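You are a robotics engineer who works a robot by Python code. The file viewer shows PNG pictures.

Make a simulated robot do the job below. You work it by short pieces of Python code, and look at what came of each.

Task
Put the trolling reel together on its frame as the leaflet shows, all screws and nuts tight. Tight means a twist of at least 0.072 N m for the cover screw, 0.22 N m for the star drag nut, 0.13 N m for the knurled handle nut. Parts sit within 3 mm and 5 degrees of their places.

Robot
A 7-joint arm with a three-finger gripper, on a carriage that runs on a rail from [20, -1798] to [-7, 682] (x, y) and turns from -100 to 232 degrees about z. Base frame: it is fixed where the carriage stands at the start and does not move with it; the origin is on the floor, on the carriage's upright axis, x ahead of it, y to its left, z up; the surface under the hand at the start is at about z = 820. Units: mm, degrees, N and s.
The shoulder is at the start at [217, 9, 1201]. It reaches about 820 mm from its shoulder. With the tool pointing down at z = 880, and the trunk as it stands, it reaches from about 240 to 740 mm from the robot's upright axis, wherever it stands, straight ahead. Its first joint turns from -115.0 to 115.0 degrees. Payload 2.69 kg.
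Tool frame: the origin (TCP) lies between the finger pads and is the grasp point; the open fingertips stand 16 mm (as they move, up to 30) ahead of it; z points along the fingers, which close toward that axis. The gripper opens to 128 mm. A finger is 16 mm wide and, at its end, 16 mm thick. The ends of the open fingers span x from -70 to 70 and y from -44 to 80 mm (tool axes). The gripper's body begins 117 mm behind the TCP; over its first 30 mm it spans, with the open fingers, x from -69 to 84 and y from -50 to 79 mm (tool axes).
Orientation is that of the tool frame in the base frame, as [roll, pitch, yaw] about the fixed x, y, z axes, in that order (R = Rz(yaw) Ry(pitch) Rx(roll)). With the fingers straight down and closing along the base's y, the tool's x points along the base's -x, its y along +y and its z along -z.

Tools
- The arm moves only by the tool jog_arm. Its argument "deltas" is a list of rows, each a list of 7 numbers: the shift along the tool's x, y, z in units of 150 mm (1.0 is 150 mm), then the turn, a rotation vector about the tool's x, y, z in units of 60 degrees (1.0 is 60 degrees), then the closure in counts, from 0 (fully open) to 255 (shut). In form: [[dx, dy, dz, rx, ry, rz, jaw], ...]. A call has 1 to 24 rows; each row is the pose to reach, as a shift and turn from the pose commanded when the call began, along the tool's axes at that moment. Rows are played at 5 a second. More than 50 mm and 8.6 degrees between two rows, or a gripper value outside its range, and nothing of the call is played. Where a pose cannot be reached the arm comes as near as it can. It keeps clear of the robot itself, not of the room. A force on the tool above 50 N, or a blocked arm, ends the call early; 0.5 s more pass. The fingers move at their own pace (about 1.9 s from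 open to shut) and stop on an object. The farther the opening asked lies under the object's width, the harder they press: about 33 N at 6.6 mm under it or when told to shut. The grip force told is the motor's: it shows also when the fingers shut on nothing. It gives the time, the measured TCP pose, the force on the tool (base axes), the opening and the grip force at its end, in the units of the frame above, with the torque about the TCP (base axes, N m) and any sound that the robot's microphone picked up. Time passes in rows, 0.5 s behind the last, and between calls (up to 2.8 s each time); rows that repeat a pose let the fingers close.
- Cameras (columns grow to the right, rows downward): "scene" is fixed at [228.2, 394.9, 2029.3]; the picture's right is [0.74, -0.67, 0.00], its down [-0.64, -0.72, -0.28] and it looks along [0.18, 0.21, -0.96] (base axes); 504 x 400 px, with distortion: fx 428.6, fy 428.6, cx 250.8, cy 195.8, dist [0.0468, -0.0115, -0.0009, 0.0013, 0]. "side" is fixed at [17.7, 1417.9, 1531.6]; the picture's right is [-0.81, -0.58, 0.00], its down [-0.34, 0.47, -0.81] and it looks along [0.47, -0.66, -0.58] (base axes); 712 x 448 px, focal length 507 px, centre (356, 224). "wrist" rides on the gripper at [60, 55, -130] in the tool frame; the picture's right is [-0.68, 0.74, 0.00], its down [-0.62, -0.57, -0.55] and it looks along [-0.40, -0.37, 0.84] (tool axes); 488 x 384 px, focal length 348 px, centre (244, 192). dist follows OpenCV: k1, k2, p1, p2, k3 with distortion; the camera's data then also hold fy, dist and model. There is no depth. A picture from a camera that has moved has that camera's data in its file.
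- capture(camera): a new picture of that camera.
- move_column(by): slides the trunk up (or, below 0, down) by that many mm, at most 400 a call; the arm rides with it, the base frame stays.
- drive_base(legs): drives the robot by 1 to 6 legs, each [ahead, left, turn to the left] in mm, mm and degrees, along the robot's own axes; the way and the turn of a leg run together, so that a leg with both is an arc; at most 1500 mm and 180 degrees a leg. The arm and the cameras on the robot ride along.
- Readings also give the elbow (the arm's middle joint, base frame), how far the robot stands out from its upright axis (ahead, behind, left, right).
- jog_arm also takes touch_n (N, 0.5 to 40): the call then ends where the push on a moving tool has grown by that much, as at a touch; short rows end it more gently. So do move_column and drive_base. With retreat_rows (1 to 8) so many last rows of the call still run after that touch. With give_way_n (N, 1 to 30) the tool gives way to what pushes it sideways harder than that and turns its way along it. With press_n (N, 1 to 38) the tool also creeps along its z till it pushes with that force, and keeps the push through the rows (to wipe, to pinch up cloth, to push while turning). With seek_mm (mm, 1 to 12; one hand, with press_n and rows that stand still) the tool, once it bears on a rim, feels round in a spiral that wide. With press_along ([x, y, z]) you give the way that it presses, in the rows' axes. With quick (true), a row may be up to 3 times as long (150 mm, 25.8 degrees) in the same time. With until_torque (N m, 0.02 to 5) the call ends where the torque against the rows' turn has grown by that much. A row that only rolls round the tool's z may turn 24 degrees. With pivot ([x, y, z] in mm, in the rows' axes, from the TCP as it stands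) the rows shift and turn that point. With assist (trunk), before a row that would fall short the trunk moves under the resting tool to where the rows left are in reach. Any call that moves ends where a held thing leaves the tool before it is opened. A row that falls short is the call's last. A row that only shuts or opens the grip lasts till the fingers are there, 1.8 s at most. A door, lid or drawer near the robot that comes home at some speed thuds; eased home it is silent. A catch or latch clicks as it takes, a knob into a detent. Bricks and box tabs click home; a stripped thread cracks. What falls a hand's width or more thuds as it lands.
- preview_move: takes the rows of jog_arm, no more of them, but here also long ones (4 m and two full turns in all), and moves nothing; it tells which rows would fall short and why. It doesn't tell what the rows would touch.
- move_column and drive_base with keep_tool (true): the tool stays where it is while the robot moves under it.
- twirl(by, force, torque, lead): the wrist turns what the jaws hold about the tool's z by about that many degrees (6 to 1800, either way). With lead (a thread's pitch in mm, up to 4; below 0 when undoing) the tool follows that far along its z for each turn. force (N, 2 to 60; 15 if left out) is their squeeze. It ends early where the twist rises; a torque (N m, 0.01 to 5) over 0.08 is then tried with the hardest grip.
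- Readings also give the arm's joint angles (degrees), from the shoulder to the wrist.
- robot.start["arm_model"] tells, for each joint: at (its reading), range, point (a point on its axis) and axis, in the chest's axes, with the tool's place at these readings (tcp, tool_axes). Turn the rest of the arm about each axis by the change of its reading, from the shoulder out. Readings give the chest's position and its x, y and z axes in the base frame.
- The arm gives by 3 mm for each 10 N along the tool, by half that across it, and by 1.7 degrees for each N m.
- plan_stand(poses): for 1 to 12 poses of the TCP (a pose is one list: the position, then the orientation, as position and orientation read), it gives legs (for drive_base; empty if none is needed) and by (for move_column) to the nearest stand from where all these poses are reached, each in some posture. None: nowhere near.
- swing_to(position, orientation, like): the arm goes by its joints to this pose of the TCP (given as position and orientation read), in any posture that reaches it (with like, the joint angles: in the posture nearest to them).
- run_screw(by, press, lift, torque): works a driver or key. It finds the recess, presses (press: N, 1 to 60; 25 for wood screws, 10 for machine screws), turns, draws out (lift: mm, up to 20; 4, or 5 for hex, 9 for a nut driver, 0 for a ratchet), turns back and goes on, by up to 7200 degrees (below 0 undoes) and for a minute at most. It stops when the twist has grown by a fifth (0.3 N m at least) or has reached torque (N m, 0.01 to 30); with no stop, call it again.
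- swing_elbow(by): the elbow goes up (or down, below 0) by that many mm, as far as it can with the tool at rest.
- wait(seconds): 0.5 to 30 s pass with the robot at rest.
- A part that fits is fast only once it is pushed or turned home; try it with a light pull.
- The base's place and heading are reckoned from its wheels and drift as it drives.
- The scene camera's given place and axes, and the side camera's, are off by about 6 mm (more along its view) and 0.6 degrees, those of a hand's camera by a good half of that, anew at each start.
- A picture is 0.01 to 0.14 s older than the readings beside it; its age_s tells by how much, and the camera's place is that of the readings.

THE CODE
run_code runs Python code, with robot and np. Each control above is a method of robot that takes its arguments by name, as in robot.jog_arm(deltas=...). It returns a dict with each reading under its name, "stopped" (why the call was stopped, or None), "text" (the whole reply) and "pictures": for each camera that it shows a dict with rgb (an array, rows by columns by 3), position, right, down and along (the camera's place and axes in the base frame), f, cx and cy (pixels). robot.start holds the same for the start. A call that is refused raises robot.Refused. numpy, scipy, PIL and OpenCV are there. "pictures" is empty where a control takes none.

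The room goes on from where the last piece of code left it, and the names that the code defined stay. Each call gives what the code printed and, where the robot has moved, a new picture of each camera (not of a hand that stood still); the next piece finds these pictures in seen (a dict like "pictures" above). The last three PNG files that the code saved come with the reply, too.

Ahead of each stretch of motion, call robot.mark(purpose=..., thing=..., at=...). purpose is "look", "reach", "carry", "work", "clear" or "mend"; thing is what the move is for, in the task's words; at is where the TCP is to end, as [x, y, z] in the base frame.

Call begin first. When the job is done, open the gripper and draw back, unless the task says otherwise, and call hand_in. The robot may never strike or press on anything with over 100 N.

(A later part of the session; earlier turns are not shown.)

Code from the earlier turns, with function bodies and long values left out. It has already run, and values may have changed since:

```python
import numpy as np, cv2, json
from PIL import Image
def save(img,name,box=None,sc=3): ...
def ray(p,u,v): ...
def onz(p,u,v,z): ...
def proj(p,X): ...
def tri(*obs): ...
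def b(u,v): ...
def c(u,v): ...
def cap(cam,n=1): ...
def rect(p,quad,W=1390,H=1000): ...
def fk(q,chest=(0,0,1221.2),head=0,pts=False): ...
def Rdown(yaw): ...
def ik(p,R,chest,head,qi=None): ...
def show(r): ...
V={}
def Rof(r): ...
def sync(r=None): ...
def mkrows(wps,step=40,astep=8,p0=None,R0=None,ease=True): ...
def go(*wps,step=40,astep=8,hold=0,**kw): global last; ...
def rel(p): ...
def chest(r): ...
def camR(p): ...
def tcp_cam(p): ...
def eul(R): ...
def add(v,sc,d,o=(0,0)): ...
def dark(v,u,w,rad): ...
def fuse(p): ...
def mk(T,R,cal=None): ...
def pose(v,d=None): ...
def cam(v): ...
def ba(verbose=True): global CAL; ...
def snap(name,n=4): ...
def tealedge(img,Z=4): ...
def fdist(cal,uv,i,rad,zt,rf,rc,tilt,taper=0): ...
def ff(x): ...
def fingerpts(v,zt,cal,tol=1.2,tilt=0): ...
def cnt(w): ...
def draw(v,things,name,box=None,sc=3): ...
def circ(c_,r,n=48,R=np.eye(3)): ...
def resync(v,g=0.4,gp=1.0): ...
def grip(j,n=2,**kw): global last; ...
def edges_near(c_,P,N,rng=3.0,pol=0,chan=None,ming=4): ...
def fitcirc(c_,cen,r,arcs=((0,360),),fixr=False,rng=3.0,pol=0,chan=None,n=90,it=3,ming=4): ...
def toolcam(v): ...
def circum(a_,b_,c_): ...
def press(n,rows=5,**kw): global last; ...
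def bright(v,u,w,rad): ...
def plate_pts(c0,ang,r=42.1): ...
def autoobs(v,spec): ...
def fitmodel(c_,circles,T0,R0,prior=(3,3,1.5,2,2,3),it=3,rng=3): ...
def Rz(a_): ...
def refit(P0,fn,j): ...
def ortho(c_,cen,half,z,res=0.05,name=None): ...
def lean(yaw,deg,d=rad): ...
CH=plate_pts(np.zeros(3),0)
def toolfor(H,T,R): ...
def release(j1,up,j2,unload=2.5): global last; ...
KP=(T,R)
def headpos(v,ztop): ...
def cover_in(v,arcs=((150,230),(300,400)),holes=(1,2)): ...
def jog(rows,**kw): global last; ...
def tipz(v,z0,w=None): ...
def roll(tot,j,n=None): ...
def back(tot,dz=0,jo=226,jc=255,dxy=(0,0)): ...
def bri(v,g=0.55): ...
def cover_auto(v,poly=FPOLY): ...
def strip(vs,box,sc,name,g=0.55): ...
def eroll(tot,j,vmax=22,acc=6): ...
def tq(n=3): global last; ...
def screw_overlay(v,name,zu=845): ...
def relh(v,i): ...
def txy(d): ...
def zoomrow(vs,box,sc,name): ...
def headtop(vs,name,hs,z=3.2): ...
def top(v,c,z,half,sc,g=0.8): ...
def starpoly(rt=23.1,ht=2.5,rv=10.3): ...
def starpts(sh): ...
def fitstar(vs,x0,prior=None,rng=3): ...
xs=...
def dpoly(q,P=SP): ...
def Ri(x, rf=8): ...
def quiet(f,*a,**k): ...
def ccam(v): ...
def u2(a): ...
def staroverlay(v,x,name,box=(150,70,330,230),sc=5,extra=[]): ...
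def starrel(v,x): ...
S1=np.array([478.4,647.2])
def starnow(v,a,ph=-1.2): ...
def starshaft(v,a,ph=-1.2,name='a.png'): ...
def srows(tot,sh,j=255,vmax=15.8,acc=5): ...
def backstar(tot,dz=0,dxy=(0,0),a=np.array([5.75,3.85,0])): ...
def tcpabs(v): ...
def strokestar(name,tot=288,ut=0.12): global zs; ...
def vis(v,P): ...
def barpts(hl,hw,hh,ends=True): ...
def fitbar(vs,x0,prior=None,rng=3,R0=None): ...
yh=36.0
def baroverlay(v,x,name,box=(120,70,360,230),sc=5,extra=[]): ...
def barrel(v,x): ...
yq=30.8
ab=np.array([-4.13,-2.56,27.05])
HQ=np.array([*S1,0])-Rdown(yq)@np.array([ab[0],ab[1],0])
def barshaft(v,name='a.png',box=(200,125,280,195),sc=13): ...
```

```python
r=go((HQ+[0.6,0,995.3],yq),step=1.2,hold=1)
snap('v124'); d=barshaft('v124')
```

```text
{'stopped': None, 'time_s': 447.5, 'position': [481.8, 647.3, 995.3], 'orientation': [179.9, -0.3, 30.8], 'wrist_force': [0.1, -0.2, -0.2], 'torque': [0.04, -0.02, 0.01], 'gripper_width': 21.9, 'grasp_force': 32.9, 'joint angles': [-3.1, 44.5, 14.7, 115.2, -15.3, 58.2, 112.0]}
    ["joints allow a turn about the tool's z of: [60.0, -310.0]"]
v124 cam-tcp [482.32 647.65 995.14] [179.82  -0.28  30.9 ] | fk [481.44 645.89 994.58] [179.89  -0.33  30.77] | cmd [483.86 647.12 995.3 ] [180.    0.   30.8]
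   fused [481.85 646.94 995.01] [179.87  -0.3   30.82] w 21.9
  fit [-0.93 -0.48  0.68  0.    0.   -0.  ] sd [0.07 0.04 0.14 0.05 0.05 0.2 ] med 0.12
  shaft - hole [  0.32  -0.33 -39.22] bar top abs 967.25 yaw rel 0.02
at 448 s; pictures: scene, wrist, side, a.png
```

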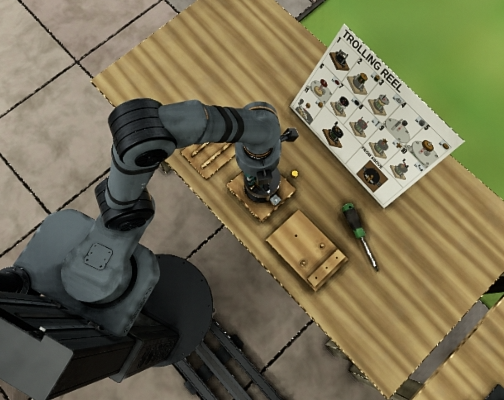

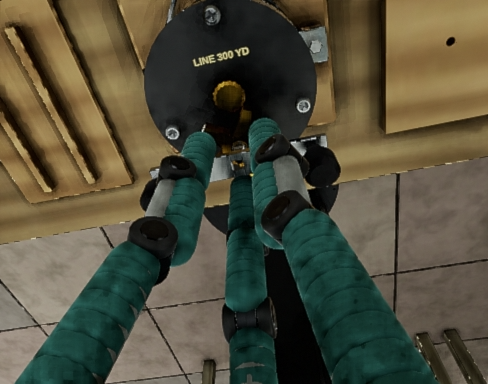

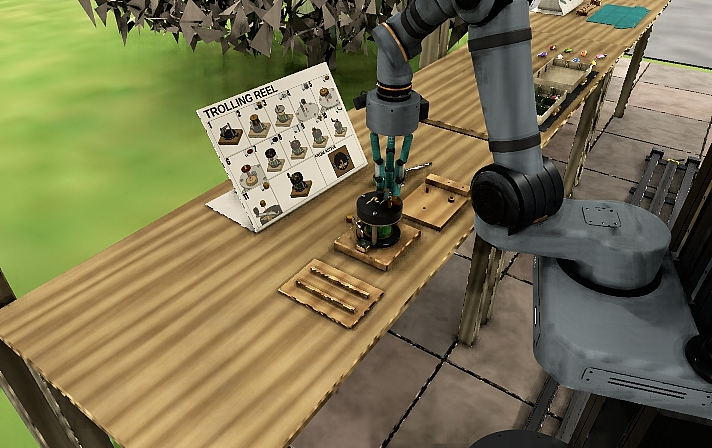

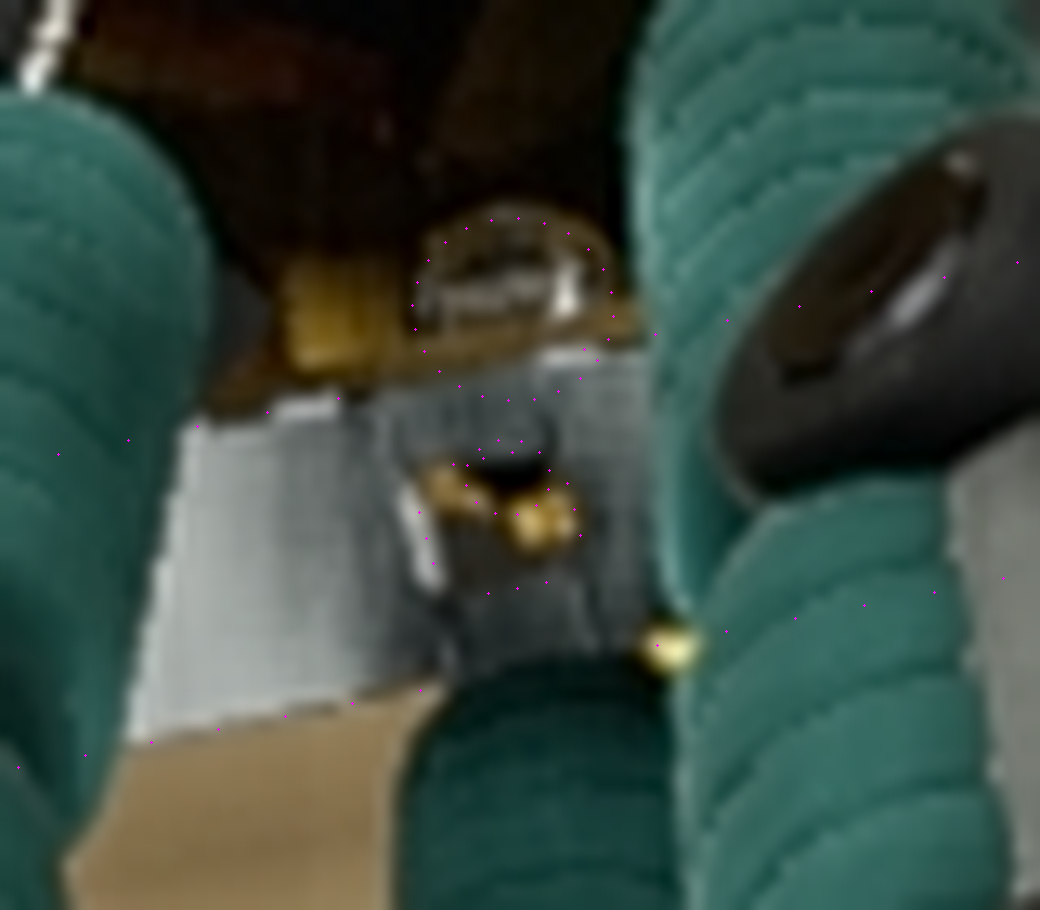

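```python
snap('v124b',8)
c17=ccam('v117'); x17,_=starnow('v117',np.array([5.9,3.6,24.2])); T17,R17=quiet(cover_auto,'v117'); ang=x17[3]-eul(R17)[2]+0.8; print(ang)
L,_,_=starpts(xs[4:])
def fullov(v,name,box,sc,g=0.55):
    c_=ccam(v); c_['rgb']=255*(np.clip(c_['rgb'],0,255)/255)**g
    th=[circ(KP[0],49.65,120),circ([504.9,647.1,938.7],7.3,24),np.array([*S1,948.65])+L@Rz(ang).T,circ([*S1,948.65],4.4,16),circ([*S1,964],1.75,10)]+[circ(KP[0]+KP[1]@CH[i]+[0,0,3.2],3.6,16) for i in (1,2,3)]
    draw(c_,th,name,box,sc)
fullov('v124b','a.png',(135,0,330,195),6)
fullov('v117','b.png',(135,0,340,195),6)
fullov('v117','c.png',(205,125,265,185),16,0.8)
```

```text
v124b cam-tcp [482.32 647.65 995.14] [179.82  -0.28  30.9 ] | fk [481.44 645.89 994.58] [179.89  -0.33  30.77] | cmd [483.86 647.12 995.3 ] [180.    0.   30.8]
   fused [481.85 646.94 995.01] [179.87  -0.3   30.82] w 21.9
  star in tool [ 5.98  3.51 24.2 ] phase 0.3
193.4979453832221
at 448 s; pictures: a.png, b.png, c.png
```

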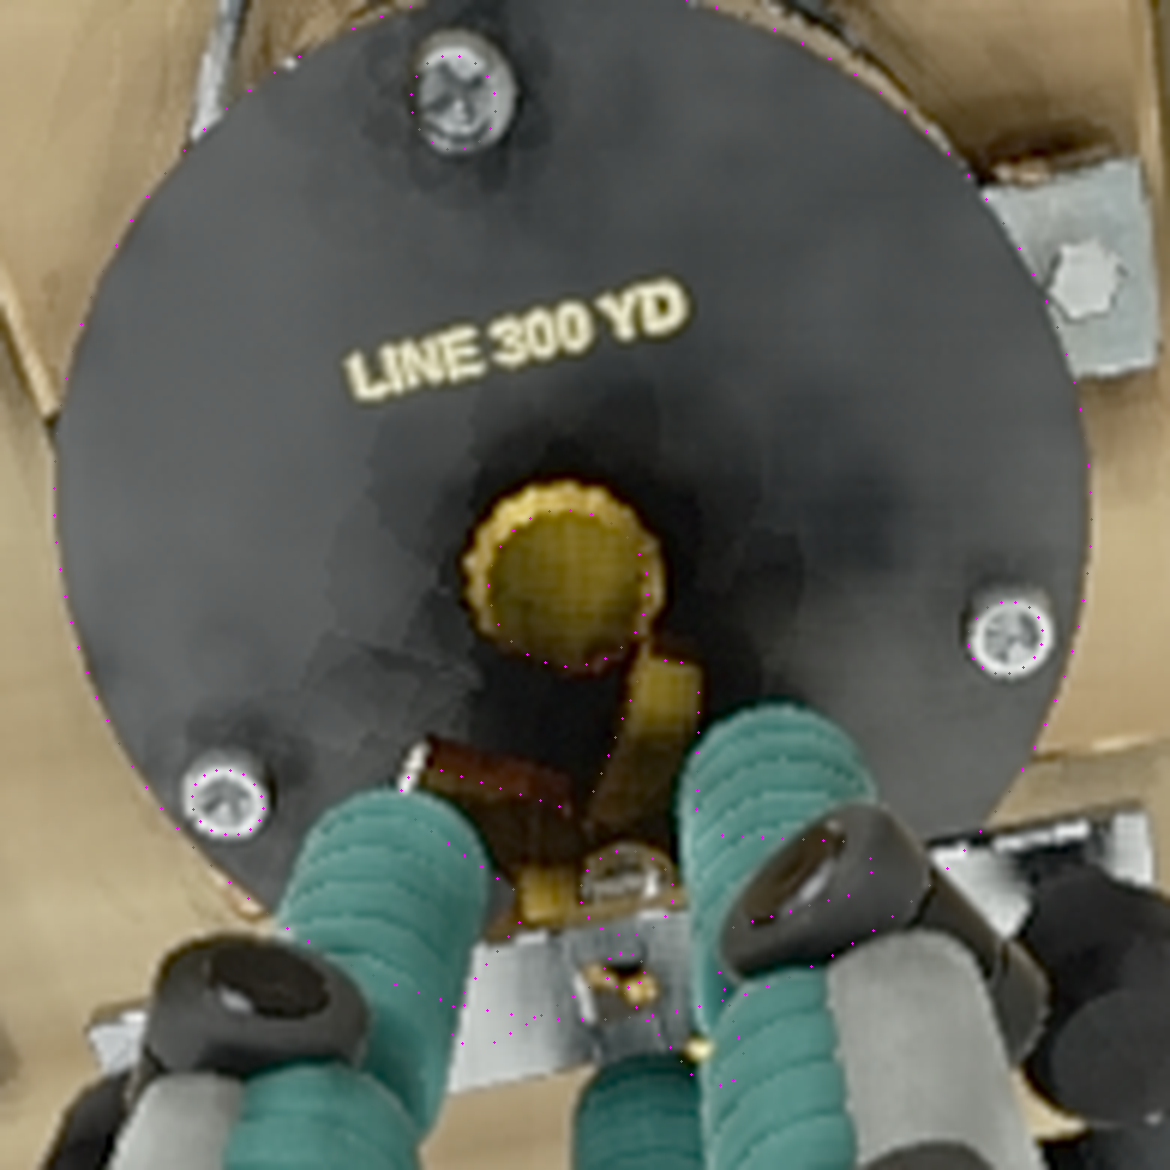

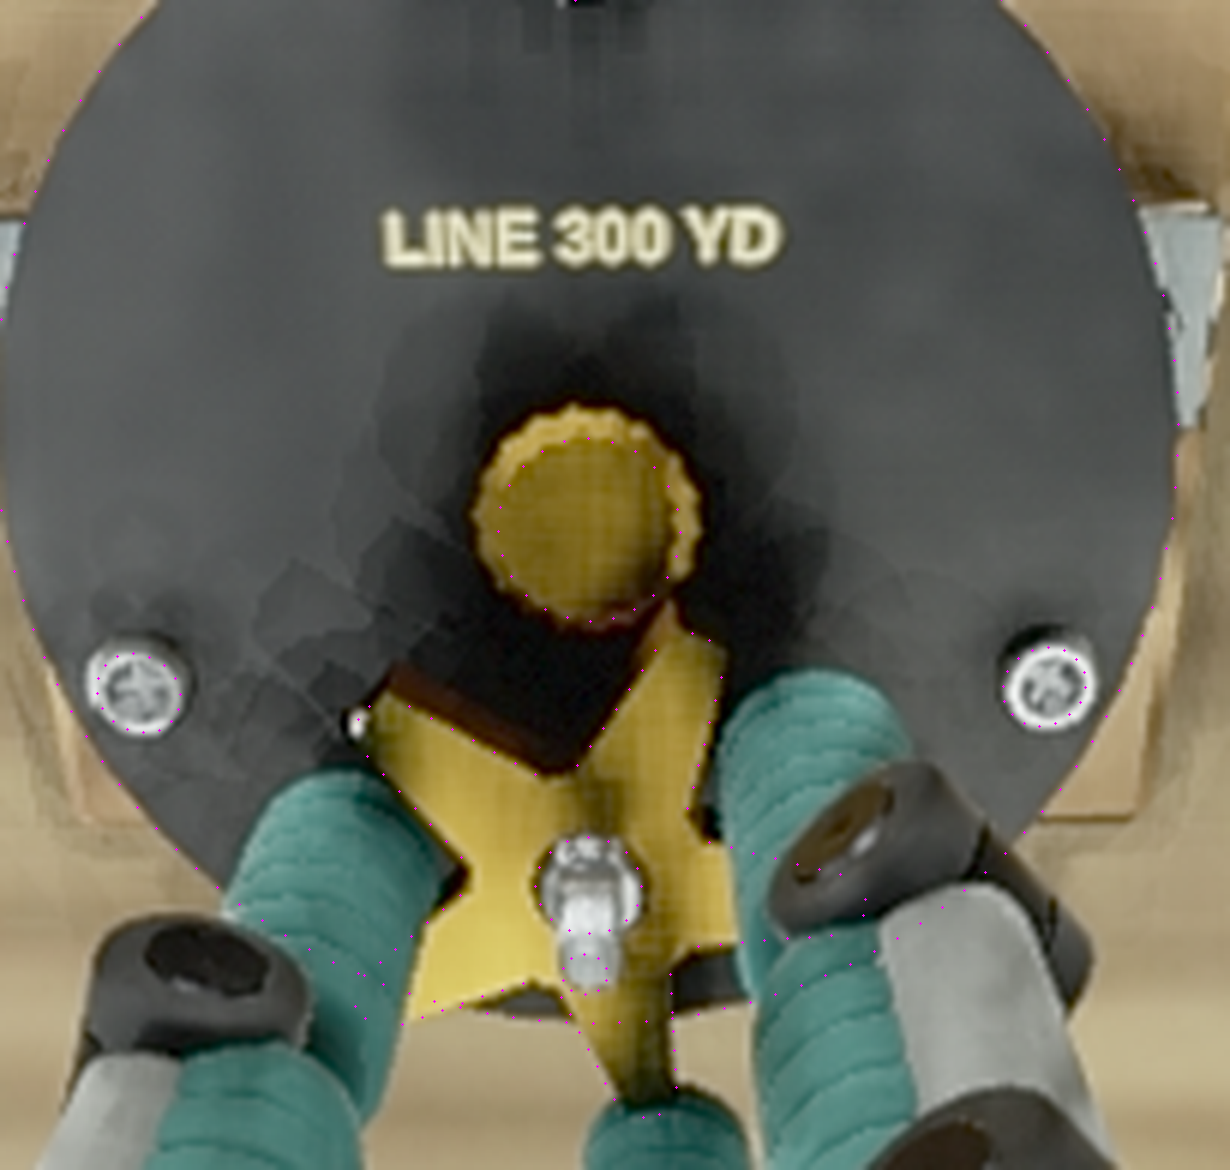

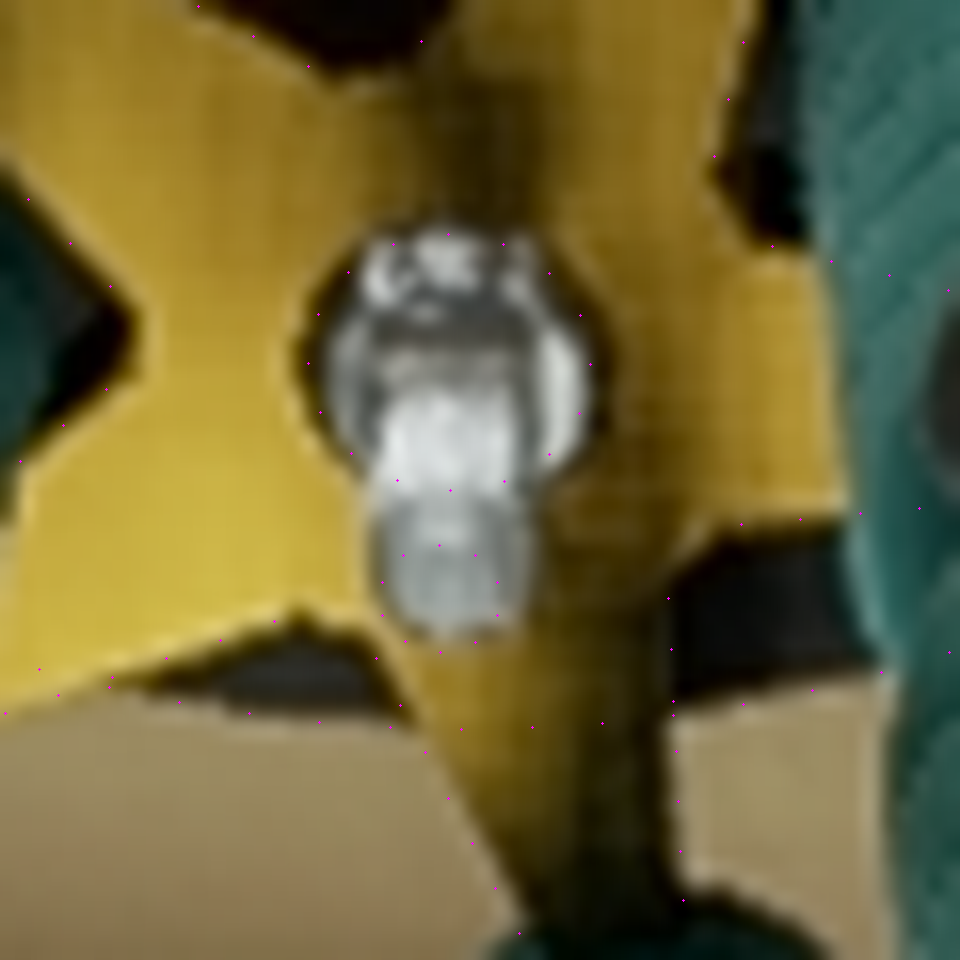

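```python
Hq=HQ+[1.05,-0.3,0]
r=go((Hq+[0,0,994.8],yq),(Hq+[0,0,978],yq),step=1.1,touch_n=2.5)
snap('v125'); d=barshaft('v125')
```

```text
{'stopped': "stopped in row 14: the force on the tool changed by as much as was asked; the commanded pose now lies on the row's line, as far along as the tool got", 'time_s': 450.9, 'position': [481.9, 647.0, 982.5], 'orientation': [179.9, -0.3, 30.8], 'wrist_force': [0.8, -0.7, -0.2], 'torque': [-0.02, 0.0, 0.01], 'gripper_width': 21.9, 'grasp_force': 32.8, 'joint angles': [-3.5, 45.2, 16.3, 116.4, -14.3, 54.8, 112.7]}
    ["joints allow a turn about the tool's z of: [60.0, -310.0]", "stopped in row 14: the force on the tool changed by as much as was asked; the commanded pose now lies on the row's line, as far along as the tool got"]
v125 cam-tcp [482.02 648.1  980.36] [179.88  -0.32  30.92] | fk [481.71 644.84 981.81] [179.84  -0.34  30.79] | cmd [481.9 647.  982.5] [179.9  -0.3  30.8]
   fused [481.88 646.65 981.55] [179.87  -0.32  30.84] w 21.9
  fit [-0.8  -0.29  0.07  0.   -0.    0.  ] sd [0.05 0.04 0.13 0.05 0.05 0.2 ] med 0.13
  shaft - hole [  0.42   0.16 -26.38] bar top abs 954.41 yaw rel 0.04
at 451 s; pictures: scene, wrist, side, a.png
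```

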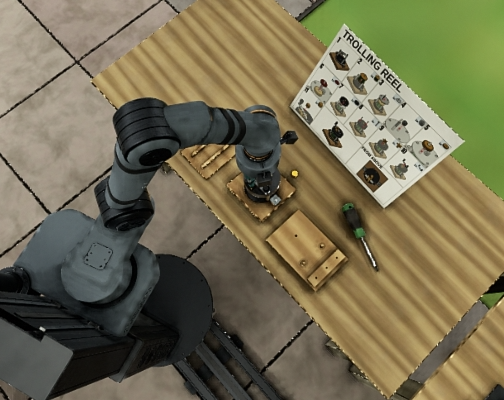

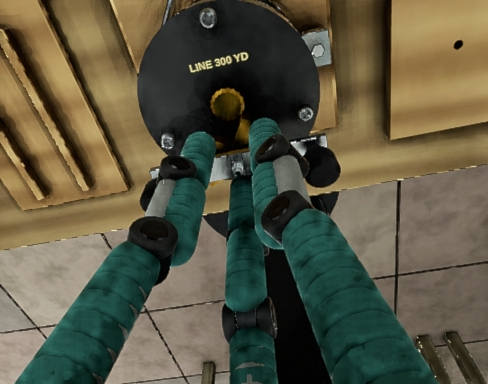

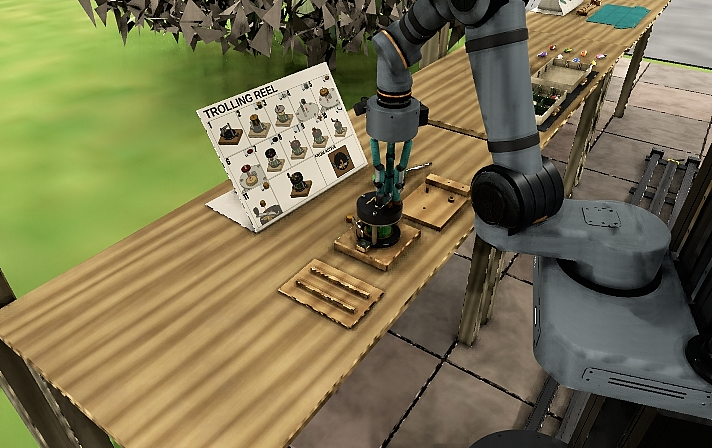

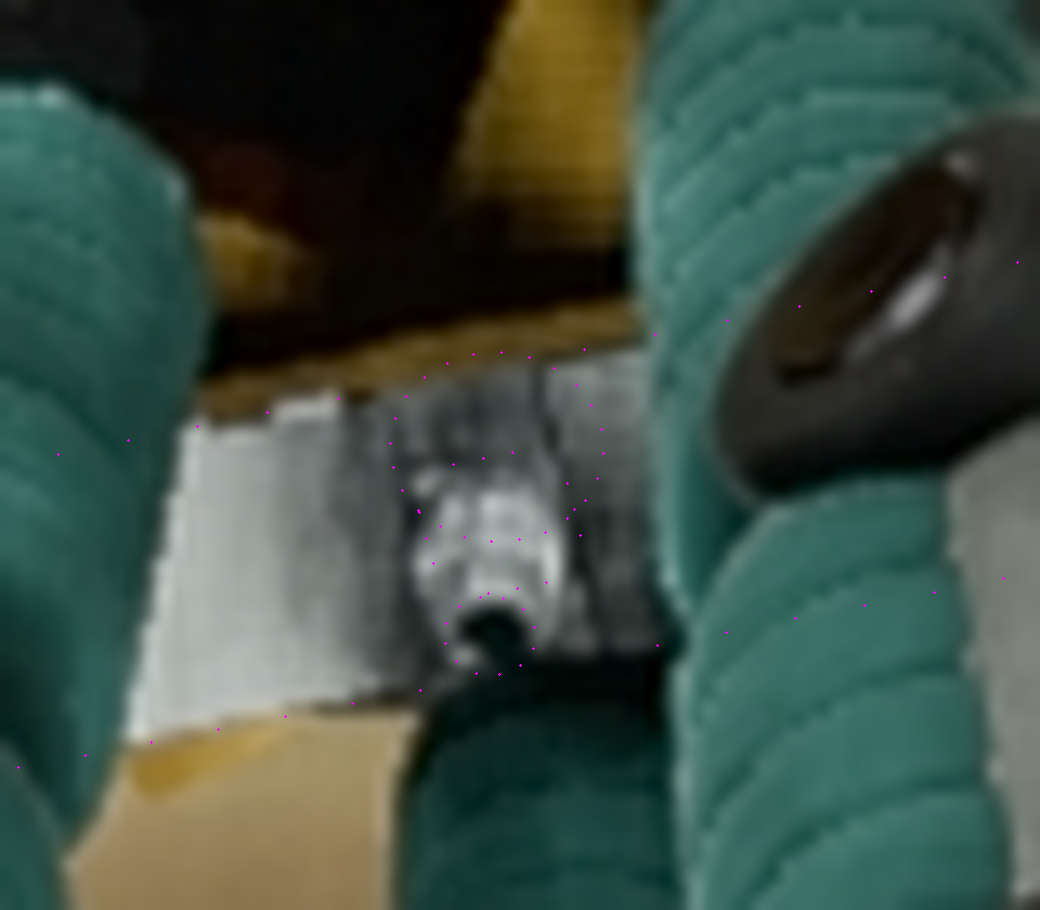

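```python
robot.mark(purpose='work',thing='handle',at=[482.5,647,981])
r=press(5,6)
snap('v126'); d=barshaft('v126')
```

```text
{'stopped': None, 'time_s': 452.3, 'position': [481.9, 647.0, 982.5], 'orientation': [179.8, -0.3, 30.8], 'wrist_force': [-0.4, 0.1, 3.6], 'torque': [0.03, 0.01, 0.03], 'gripper_width': 21.9, 'grasp_force': 32.9, 'joint angles': [-3.5, 45.2, 16.3, 116.4, -14.3, 54.8, 112.7]}
    ['mean force: [-0.06, 0.38, 4.09]', "joints allow a turn about the tool's z of: [60.0, -310.0]"]
v126 cam-tcp [482.02 648.11 980.26] [179.88  -0.32  30.91] | fk [481.51 644.84 981.81] [179.84  -0.34  30.79] | cmd [481.9 647.  982.5] [179.8  -0.3  30.8]
   fused [481.81 646.65 981.52] [179.84  -0.32  30.83] w 21.9
  fit [-0.89 -0.29  0.05  0.   -0.    0.  ] sd [0.05 0.04 0.13 0.05 0.05 0.2 ] med 0.13
  shaft - hole [  0.39   0.17 -26.37] bar top abs 954.4 yaw rel 0.03
at 452 s; pictures: scene, wrist, side, a.png
```

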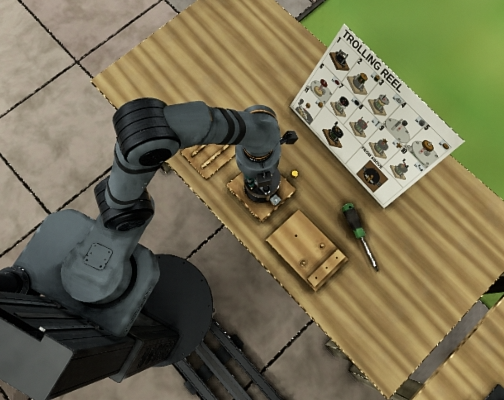

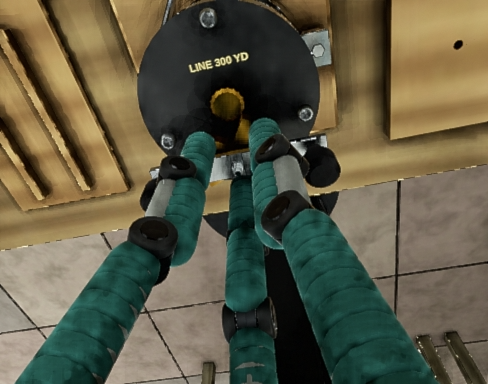

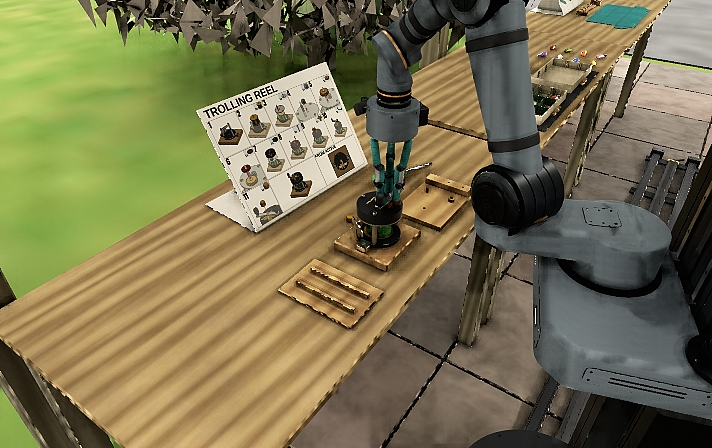

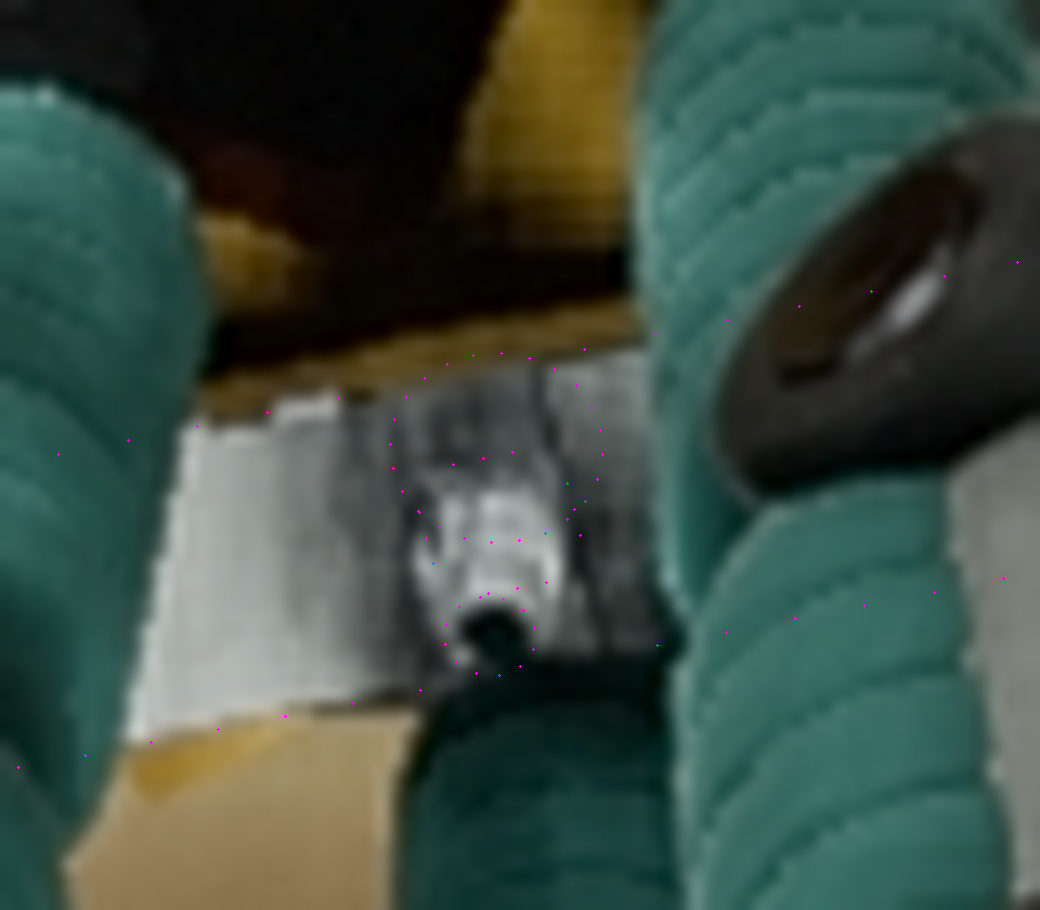

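```python
NC=(608.1,614.8)
vs=['v104','v106','v103b','v83','v86','v93','v90','v110']
ims=[top(v,NC,829,16,10,0.6) for v in vs]
for a_ in ims: cv2.circle(a_,(160,160),2,(255,0,255),-1); cv2.circle(a_,(160,160),90,(255,0,255),1)
Image.fromarray(np.vstack([np.hstack(ims[:4]),np.hstack(ims[4:])])).save('a.png')
for v in vs: print(v,((np.array(cam(v)['position'])-[*NC,829])[:2]/(cam(v)['position'][2]-829)).round(2))
Image.fromarray((255*(np.clip(V['v106']['rgb'],0,255)/255)**0.6).astype(np.uint8)).crop((85,78,145,138)).resize((840,840),Image.LANCZOS).save('b.png')
```

```text
v104 [-0.42  0.28]
v106 [-0.47  0.31]
v103b [-0.22  0.45]
v83 [-0.06  0.39]
v86 [0.04 0.28]
v93 [-0.38  0.59]
v90 [-0.54 -0.02]
v110 [-0.35  0.37]
at 452 s; pictures: a.png, b.png
```

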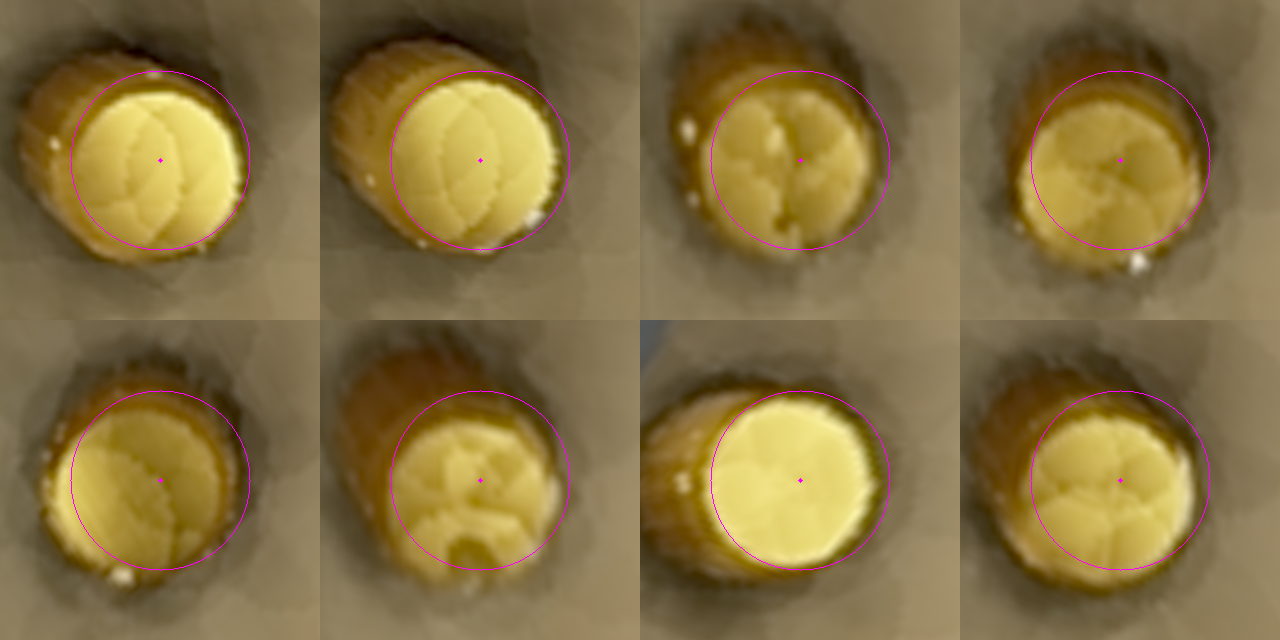

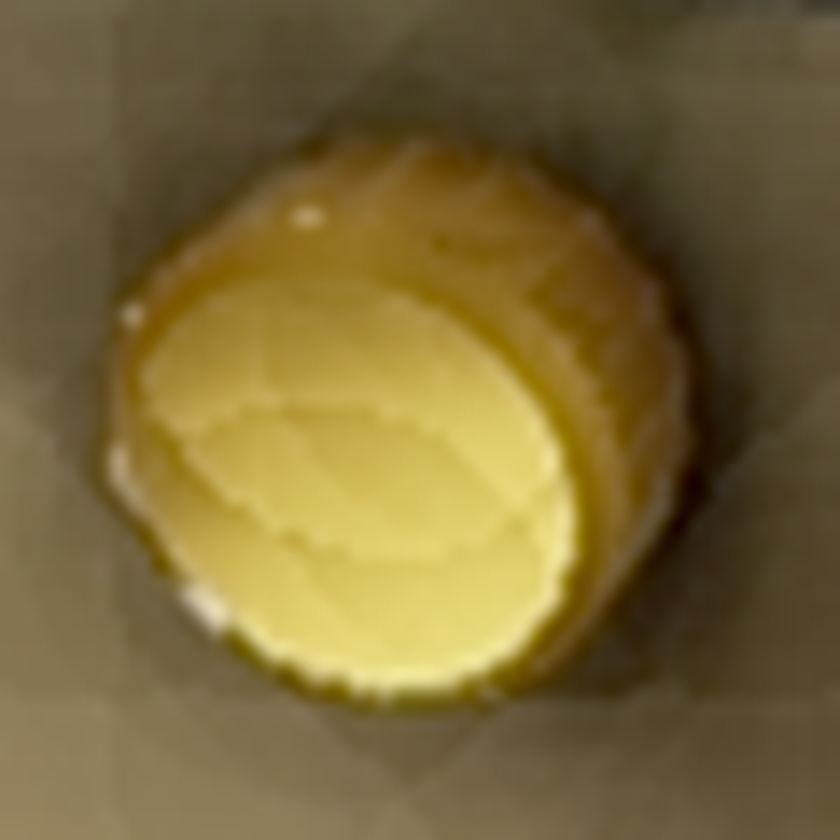

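```python
robot.mark(purpose='clear',thing='handle',at=[482.5,647,1008])
r=jog([[0,0,-1.3/150,0,0,0,255],[0,0,-1.3/150,0,0,0,192],[0,0,-2/150,0,0,0,192],[0,0,-9/150,0,0,0,192]])
NC=np.array([606.3,614.7]); yn=72.5
robot.mark(purpose='reach',thing='knurled handle nut',at=[*NC,852.3])
r=go(([483,647,1012],31,192),([540,640,1012],48,190),([600,618,975],68,188),([*NC,900],yn,188),([*NC,875],yn,188),([*NC,868],yn,188),step=36,hold=1)
snap('v127')
def nutfit(v,c,z,r_=8.1,name='a.png',zb=11):
    c_=cam(v); T,R=fitmodel(c_,[((0,0,0),r_,((0,360),),36)],np.array([*c,z]),np.eye(3),prior=(3,3,.01,.01,.01,.01),rng=3)
    Th,Rh=pose(v); a=Rh.T@(T-Th); print('  nut',T.round(2),'in tool',a.round(2))
    c_['rgb']=255*(np.clip(c_['rgb'],0,255)/255)**0.7
    draw(c_,[circ(T,r_,24),circ(T-[0,0,zb],9.4,36),circ(T-[0,0,1.3],9.4,36)],name,(200,105,275,190),12); return T,a
Tn,an=nutfit('v127',NC,831.5)
```

```text
{'stopped': None, 'time_s': 453.8, 'position': [482.5, 648.1, 989.8], 'orientation': [179.8, -0.4, 30.9], 'wrist_force': [-0.5, -0.5, 0.0], 'torque': [0.02, -0.02, 0.01], 'gripper_width': 31.3, 'grasp_force': 0.1, 'joint angles': [-3.3, 44.9, 15.3, 115.8, -14.9, 56.7, 112.2]}
    ["joints allow a turn about the tool's z of: [60.0, -310.0]"]
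{'stopped': None, 'time_s': 456.3, 'position': [604.7, 611.9, 865.7], 'orientation': [-179.7, 0.2, 72.1], 'wrist_force': [0.7, -0.4, 0.2], 'torque': [-0.01, -0.01, -0.01], 'gripper_width': 32.8, 'grasp_force': 0.0, 'joint angles': [7.4, 29.1, 48.0, 89.1, -13.4, 50.3, 78.2]}
    ["joints allow a turn about the tool's z of: [100.0, -260.0]"]
v127 cam-tcp [604.67 612.51 866.97] [-179.68    0.25   72.24] | fk [604.07 610.66 867.55] [-179.72    0.14   72.11] | cmd [606.3 614.7 868. ] [-180.     0.    72.5]
   fused [604.48 611.69 866.74] [-179.7     0.2    72.15] w 32.8
  fit [ 0.29  0.94  0.   -0.    0.   -0.  ] sd [0.13 0.1  0.01 0.01 0.01 0.01] med 0.6
  nut [606.59 615.64 831.5 ] in tool [ 4.53  0.98 35.22]
at 456 s; pictures: scene, wrist, side, a.png
```

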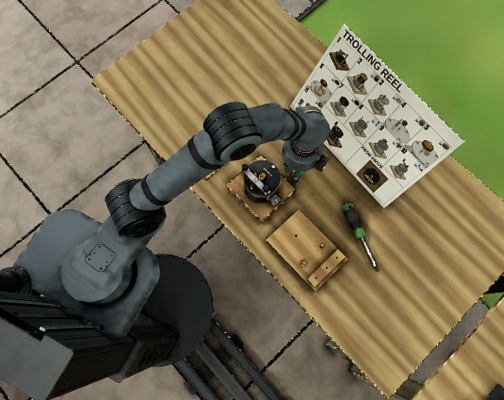

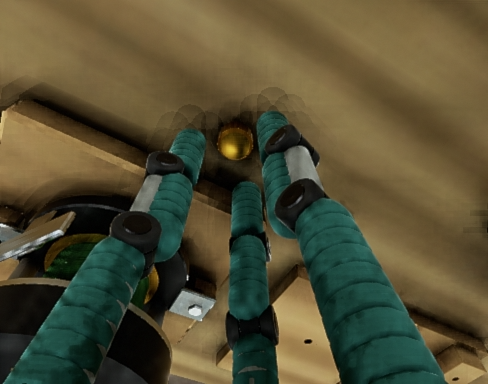

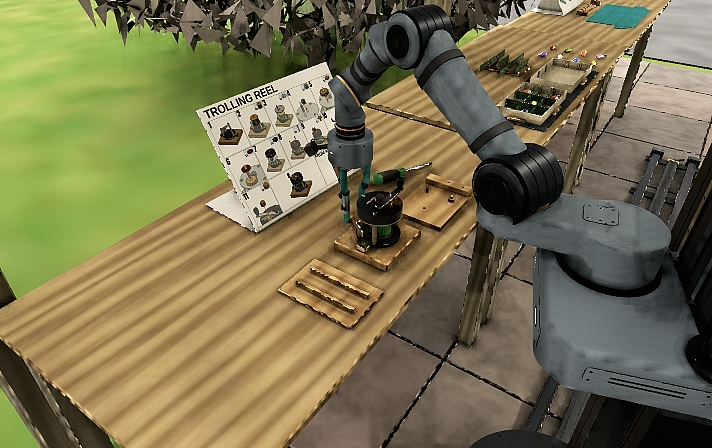

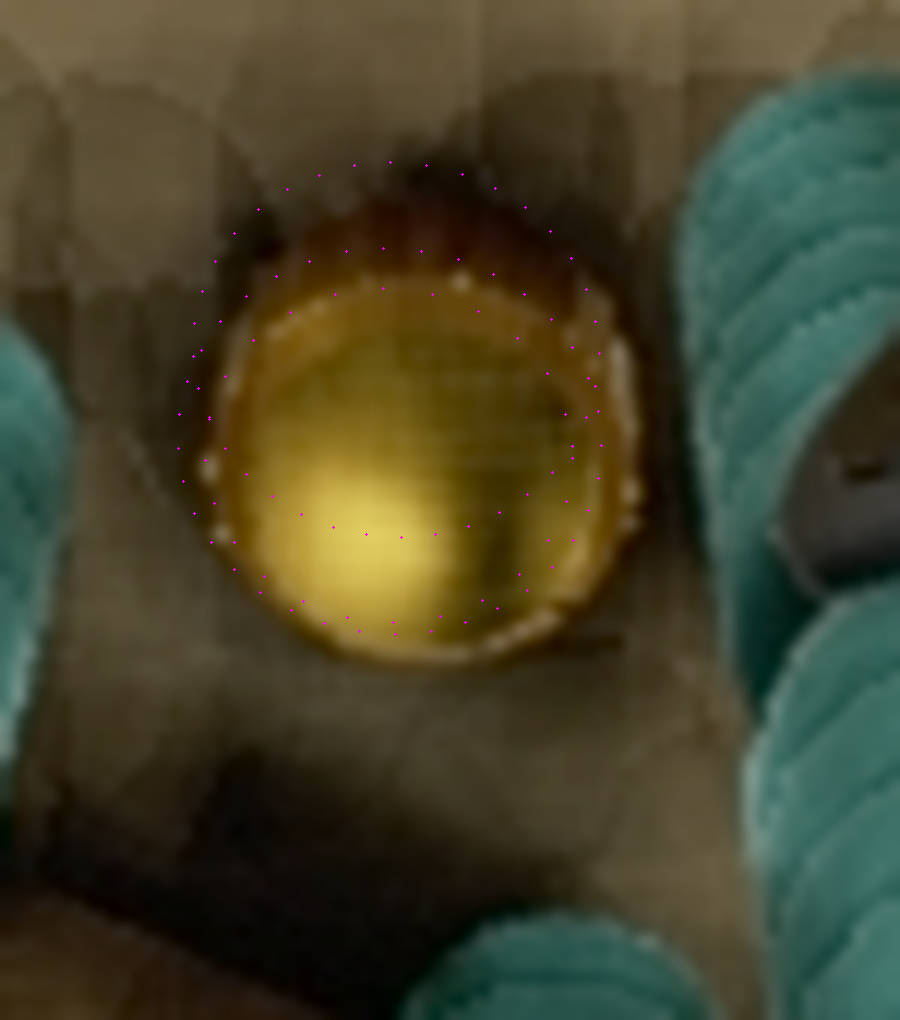

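```python
r=go(([606.3,614.7,860],yn,192),([606.3,614.7,852.8],yn,200),step=4,hold=1)
snap('v128')
def nutov(v,zt,name='a.png',box=(200,110,275,195),off=(0,0),extra=[]):
    c_=toolcam(v); c_['rgb']=255*(np.clip(c_['rgb'],0,255)/255)**0.7
    draw(c_,[circ([*off,zt],8.1,24),circ([*off,zt+11],9.4,36),circ([*off,zt+1.3],9.4,36)]+extra,name,box,12)
nutov('v128',pose('v128')[0][2]-831.5)
```

```text
{'stopped': None, 'time_s': 458.2, 'position': [605.3, 612.4, 851.8], 'orientation': [-179.6, 0.2, 72.1], 'wrist_force': [0.6, 0.1, -1.0], 'torque': [0.0, 0.04, 0.03], 'gripper_width': 27.6, 'grasp_force': 0.4, 'joint angles': [7.1, 29.4, 50.2, 88.9, -12.8, 48.0, 78.9]}
    ["joints allow a turn about the tool's z of: [100.0, -260.0]"]
v128 cam-tcp [605.04 612.78 852.01] [-179.59    0.21   72.15] | fk [604.49 611.04 851.99] [-179.66    0.17   72.12] | cmd [606.3 614.7 852.8] [-180.     0.    72.5]
   fused [604.94 612.08 851.93] [-179.62    0.19   72.12] w 27.6
at 458 s; pictures: scene, wrist, side, a.png
```

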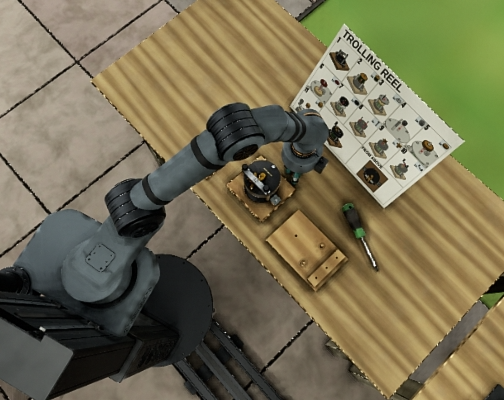

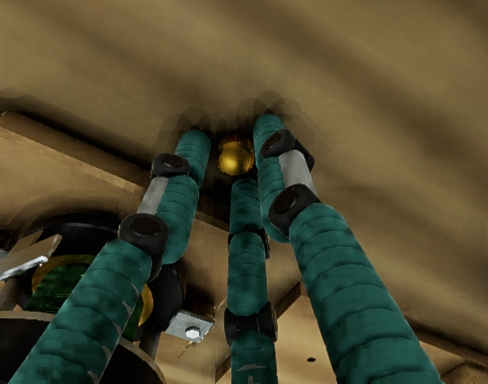

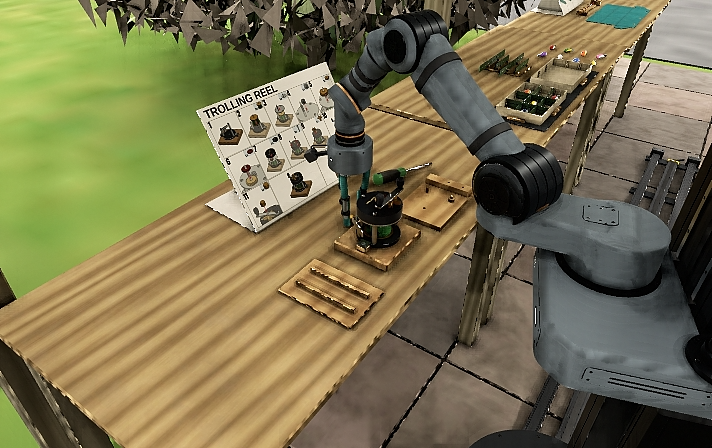

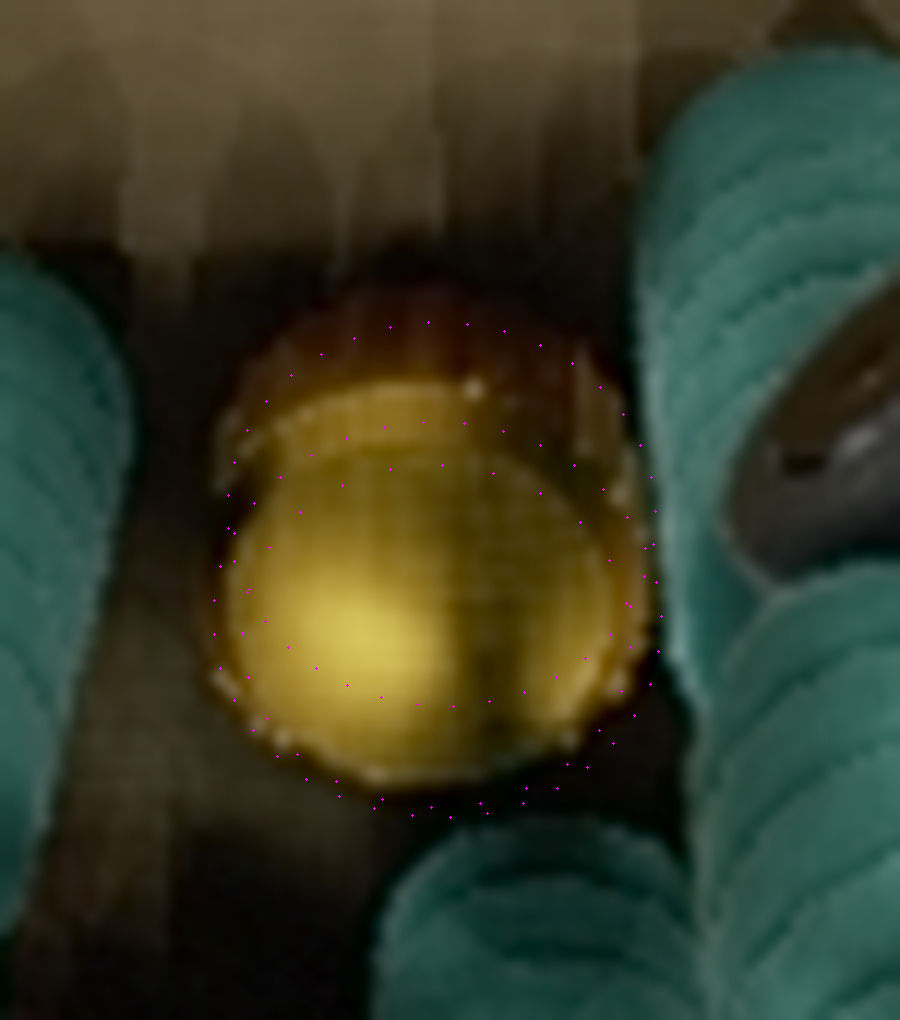

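```python
r=go(([607.2,615.7,853.0],yn,206),hold=1)
r=grip(255,2)
snap('v129'); nutov('v129',pose('v129')[0][2]-831.5)
```

```text
{'stopped': None, 'time_s': 458.6, 'position': [606.0, 613.1, 851.0], 'orientation': [-179.6, 0.2, 72.1], 'wrist_force': [-0.5, -0.1, 0.9], 'torque': [0.01, 0.02, -0.02], 'gripper_width': 24.4, 'grasp_force': 0.1, 'joint angles': [7.1, 29.3, 50.2, 88.7, -12.8, 48.1, 79.0]}
    ["joints allow a turn about the tool's z of: [100.0, -260.0]"]
{'stopped': None, 'time_s': 459.6, 'position': [605.9, 613.1, 851.0], 'orientation': [-179.6, 0.2, 72.1], 'wrist_force': [0.4, 0.5, 0.2], 'torque': [-0.01, -0.02, -0.01], 'gripper_width': 18.4, 'grasp_force': 32.8, 'joint angles': [7.1, 29.3, 50.2, 88.7, -12.8, 48.1, 79.0]}
    ['mean force: [0.01, 0.06, 0.25]', "joints allow a turn about the tool's z of: [100.0, -260.0]"]
v129 cam-tcp [606.28 613.73 851.7 ] [-179.68    0.17   72.2 ] | fk [605.77 611.42 852.61] [-179.78    0.15   72.07] | cmd [607.2 615.7 853. ] [-180.     0.    72.5]
   fused [605.98 612.75 851.77] [-179.69    0.18   72.12] w 18.4
at 460 s; pictures: scene, wrist, side, a.png
```

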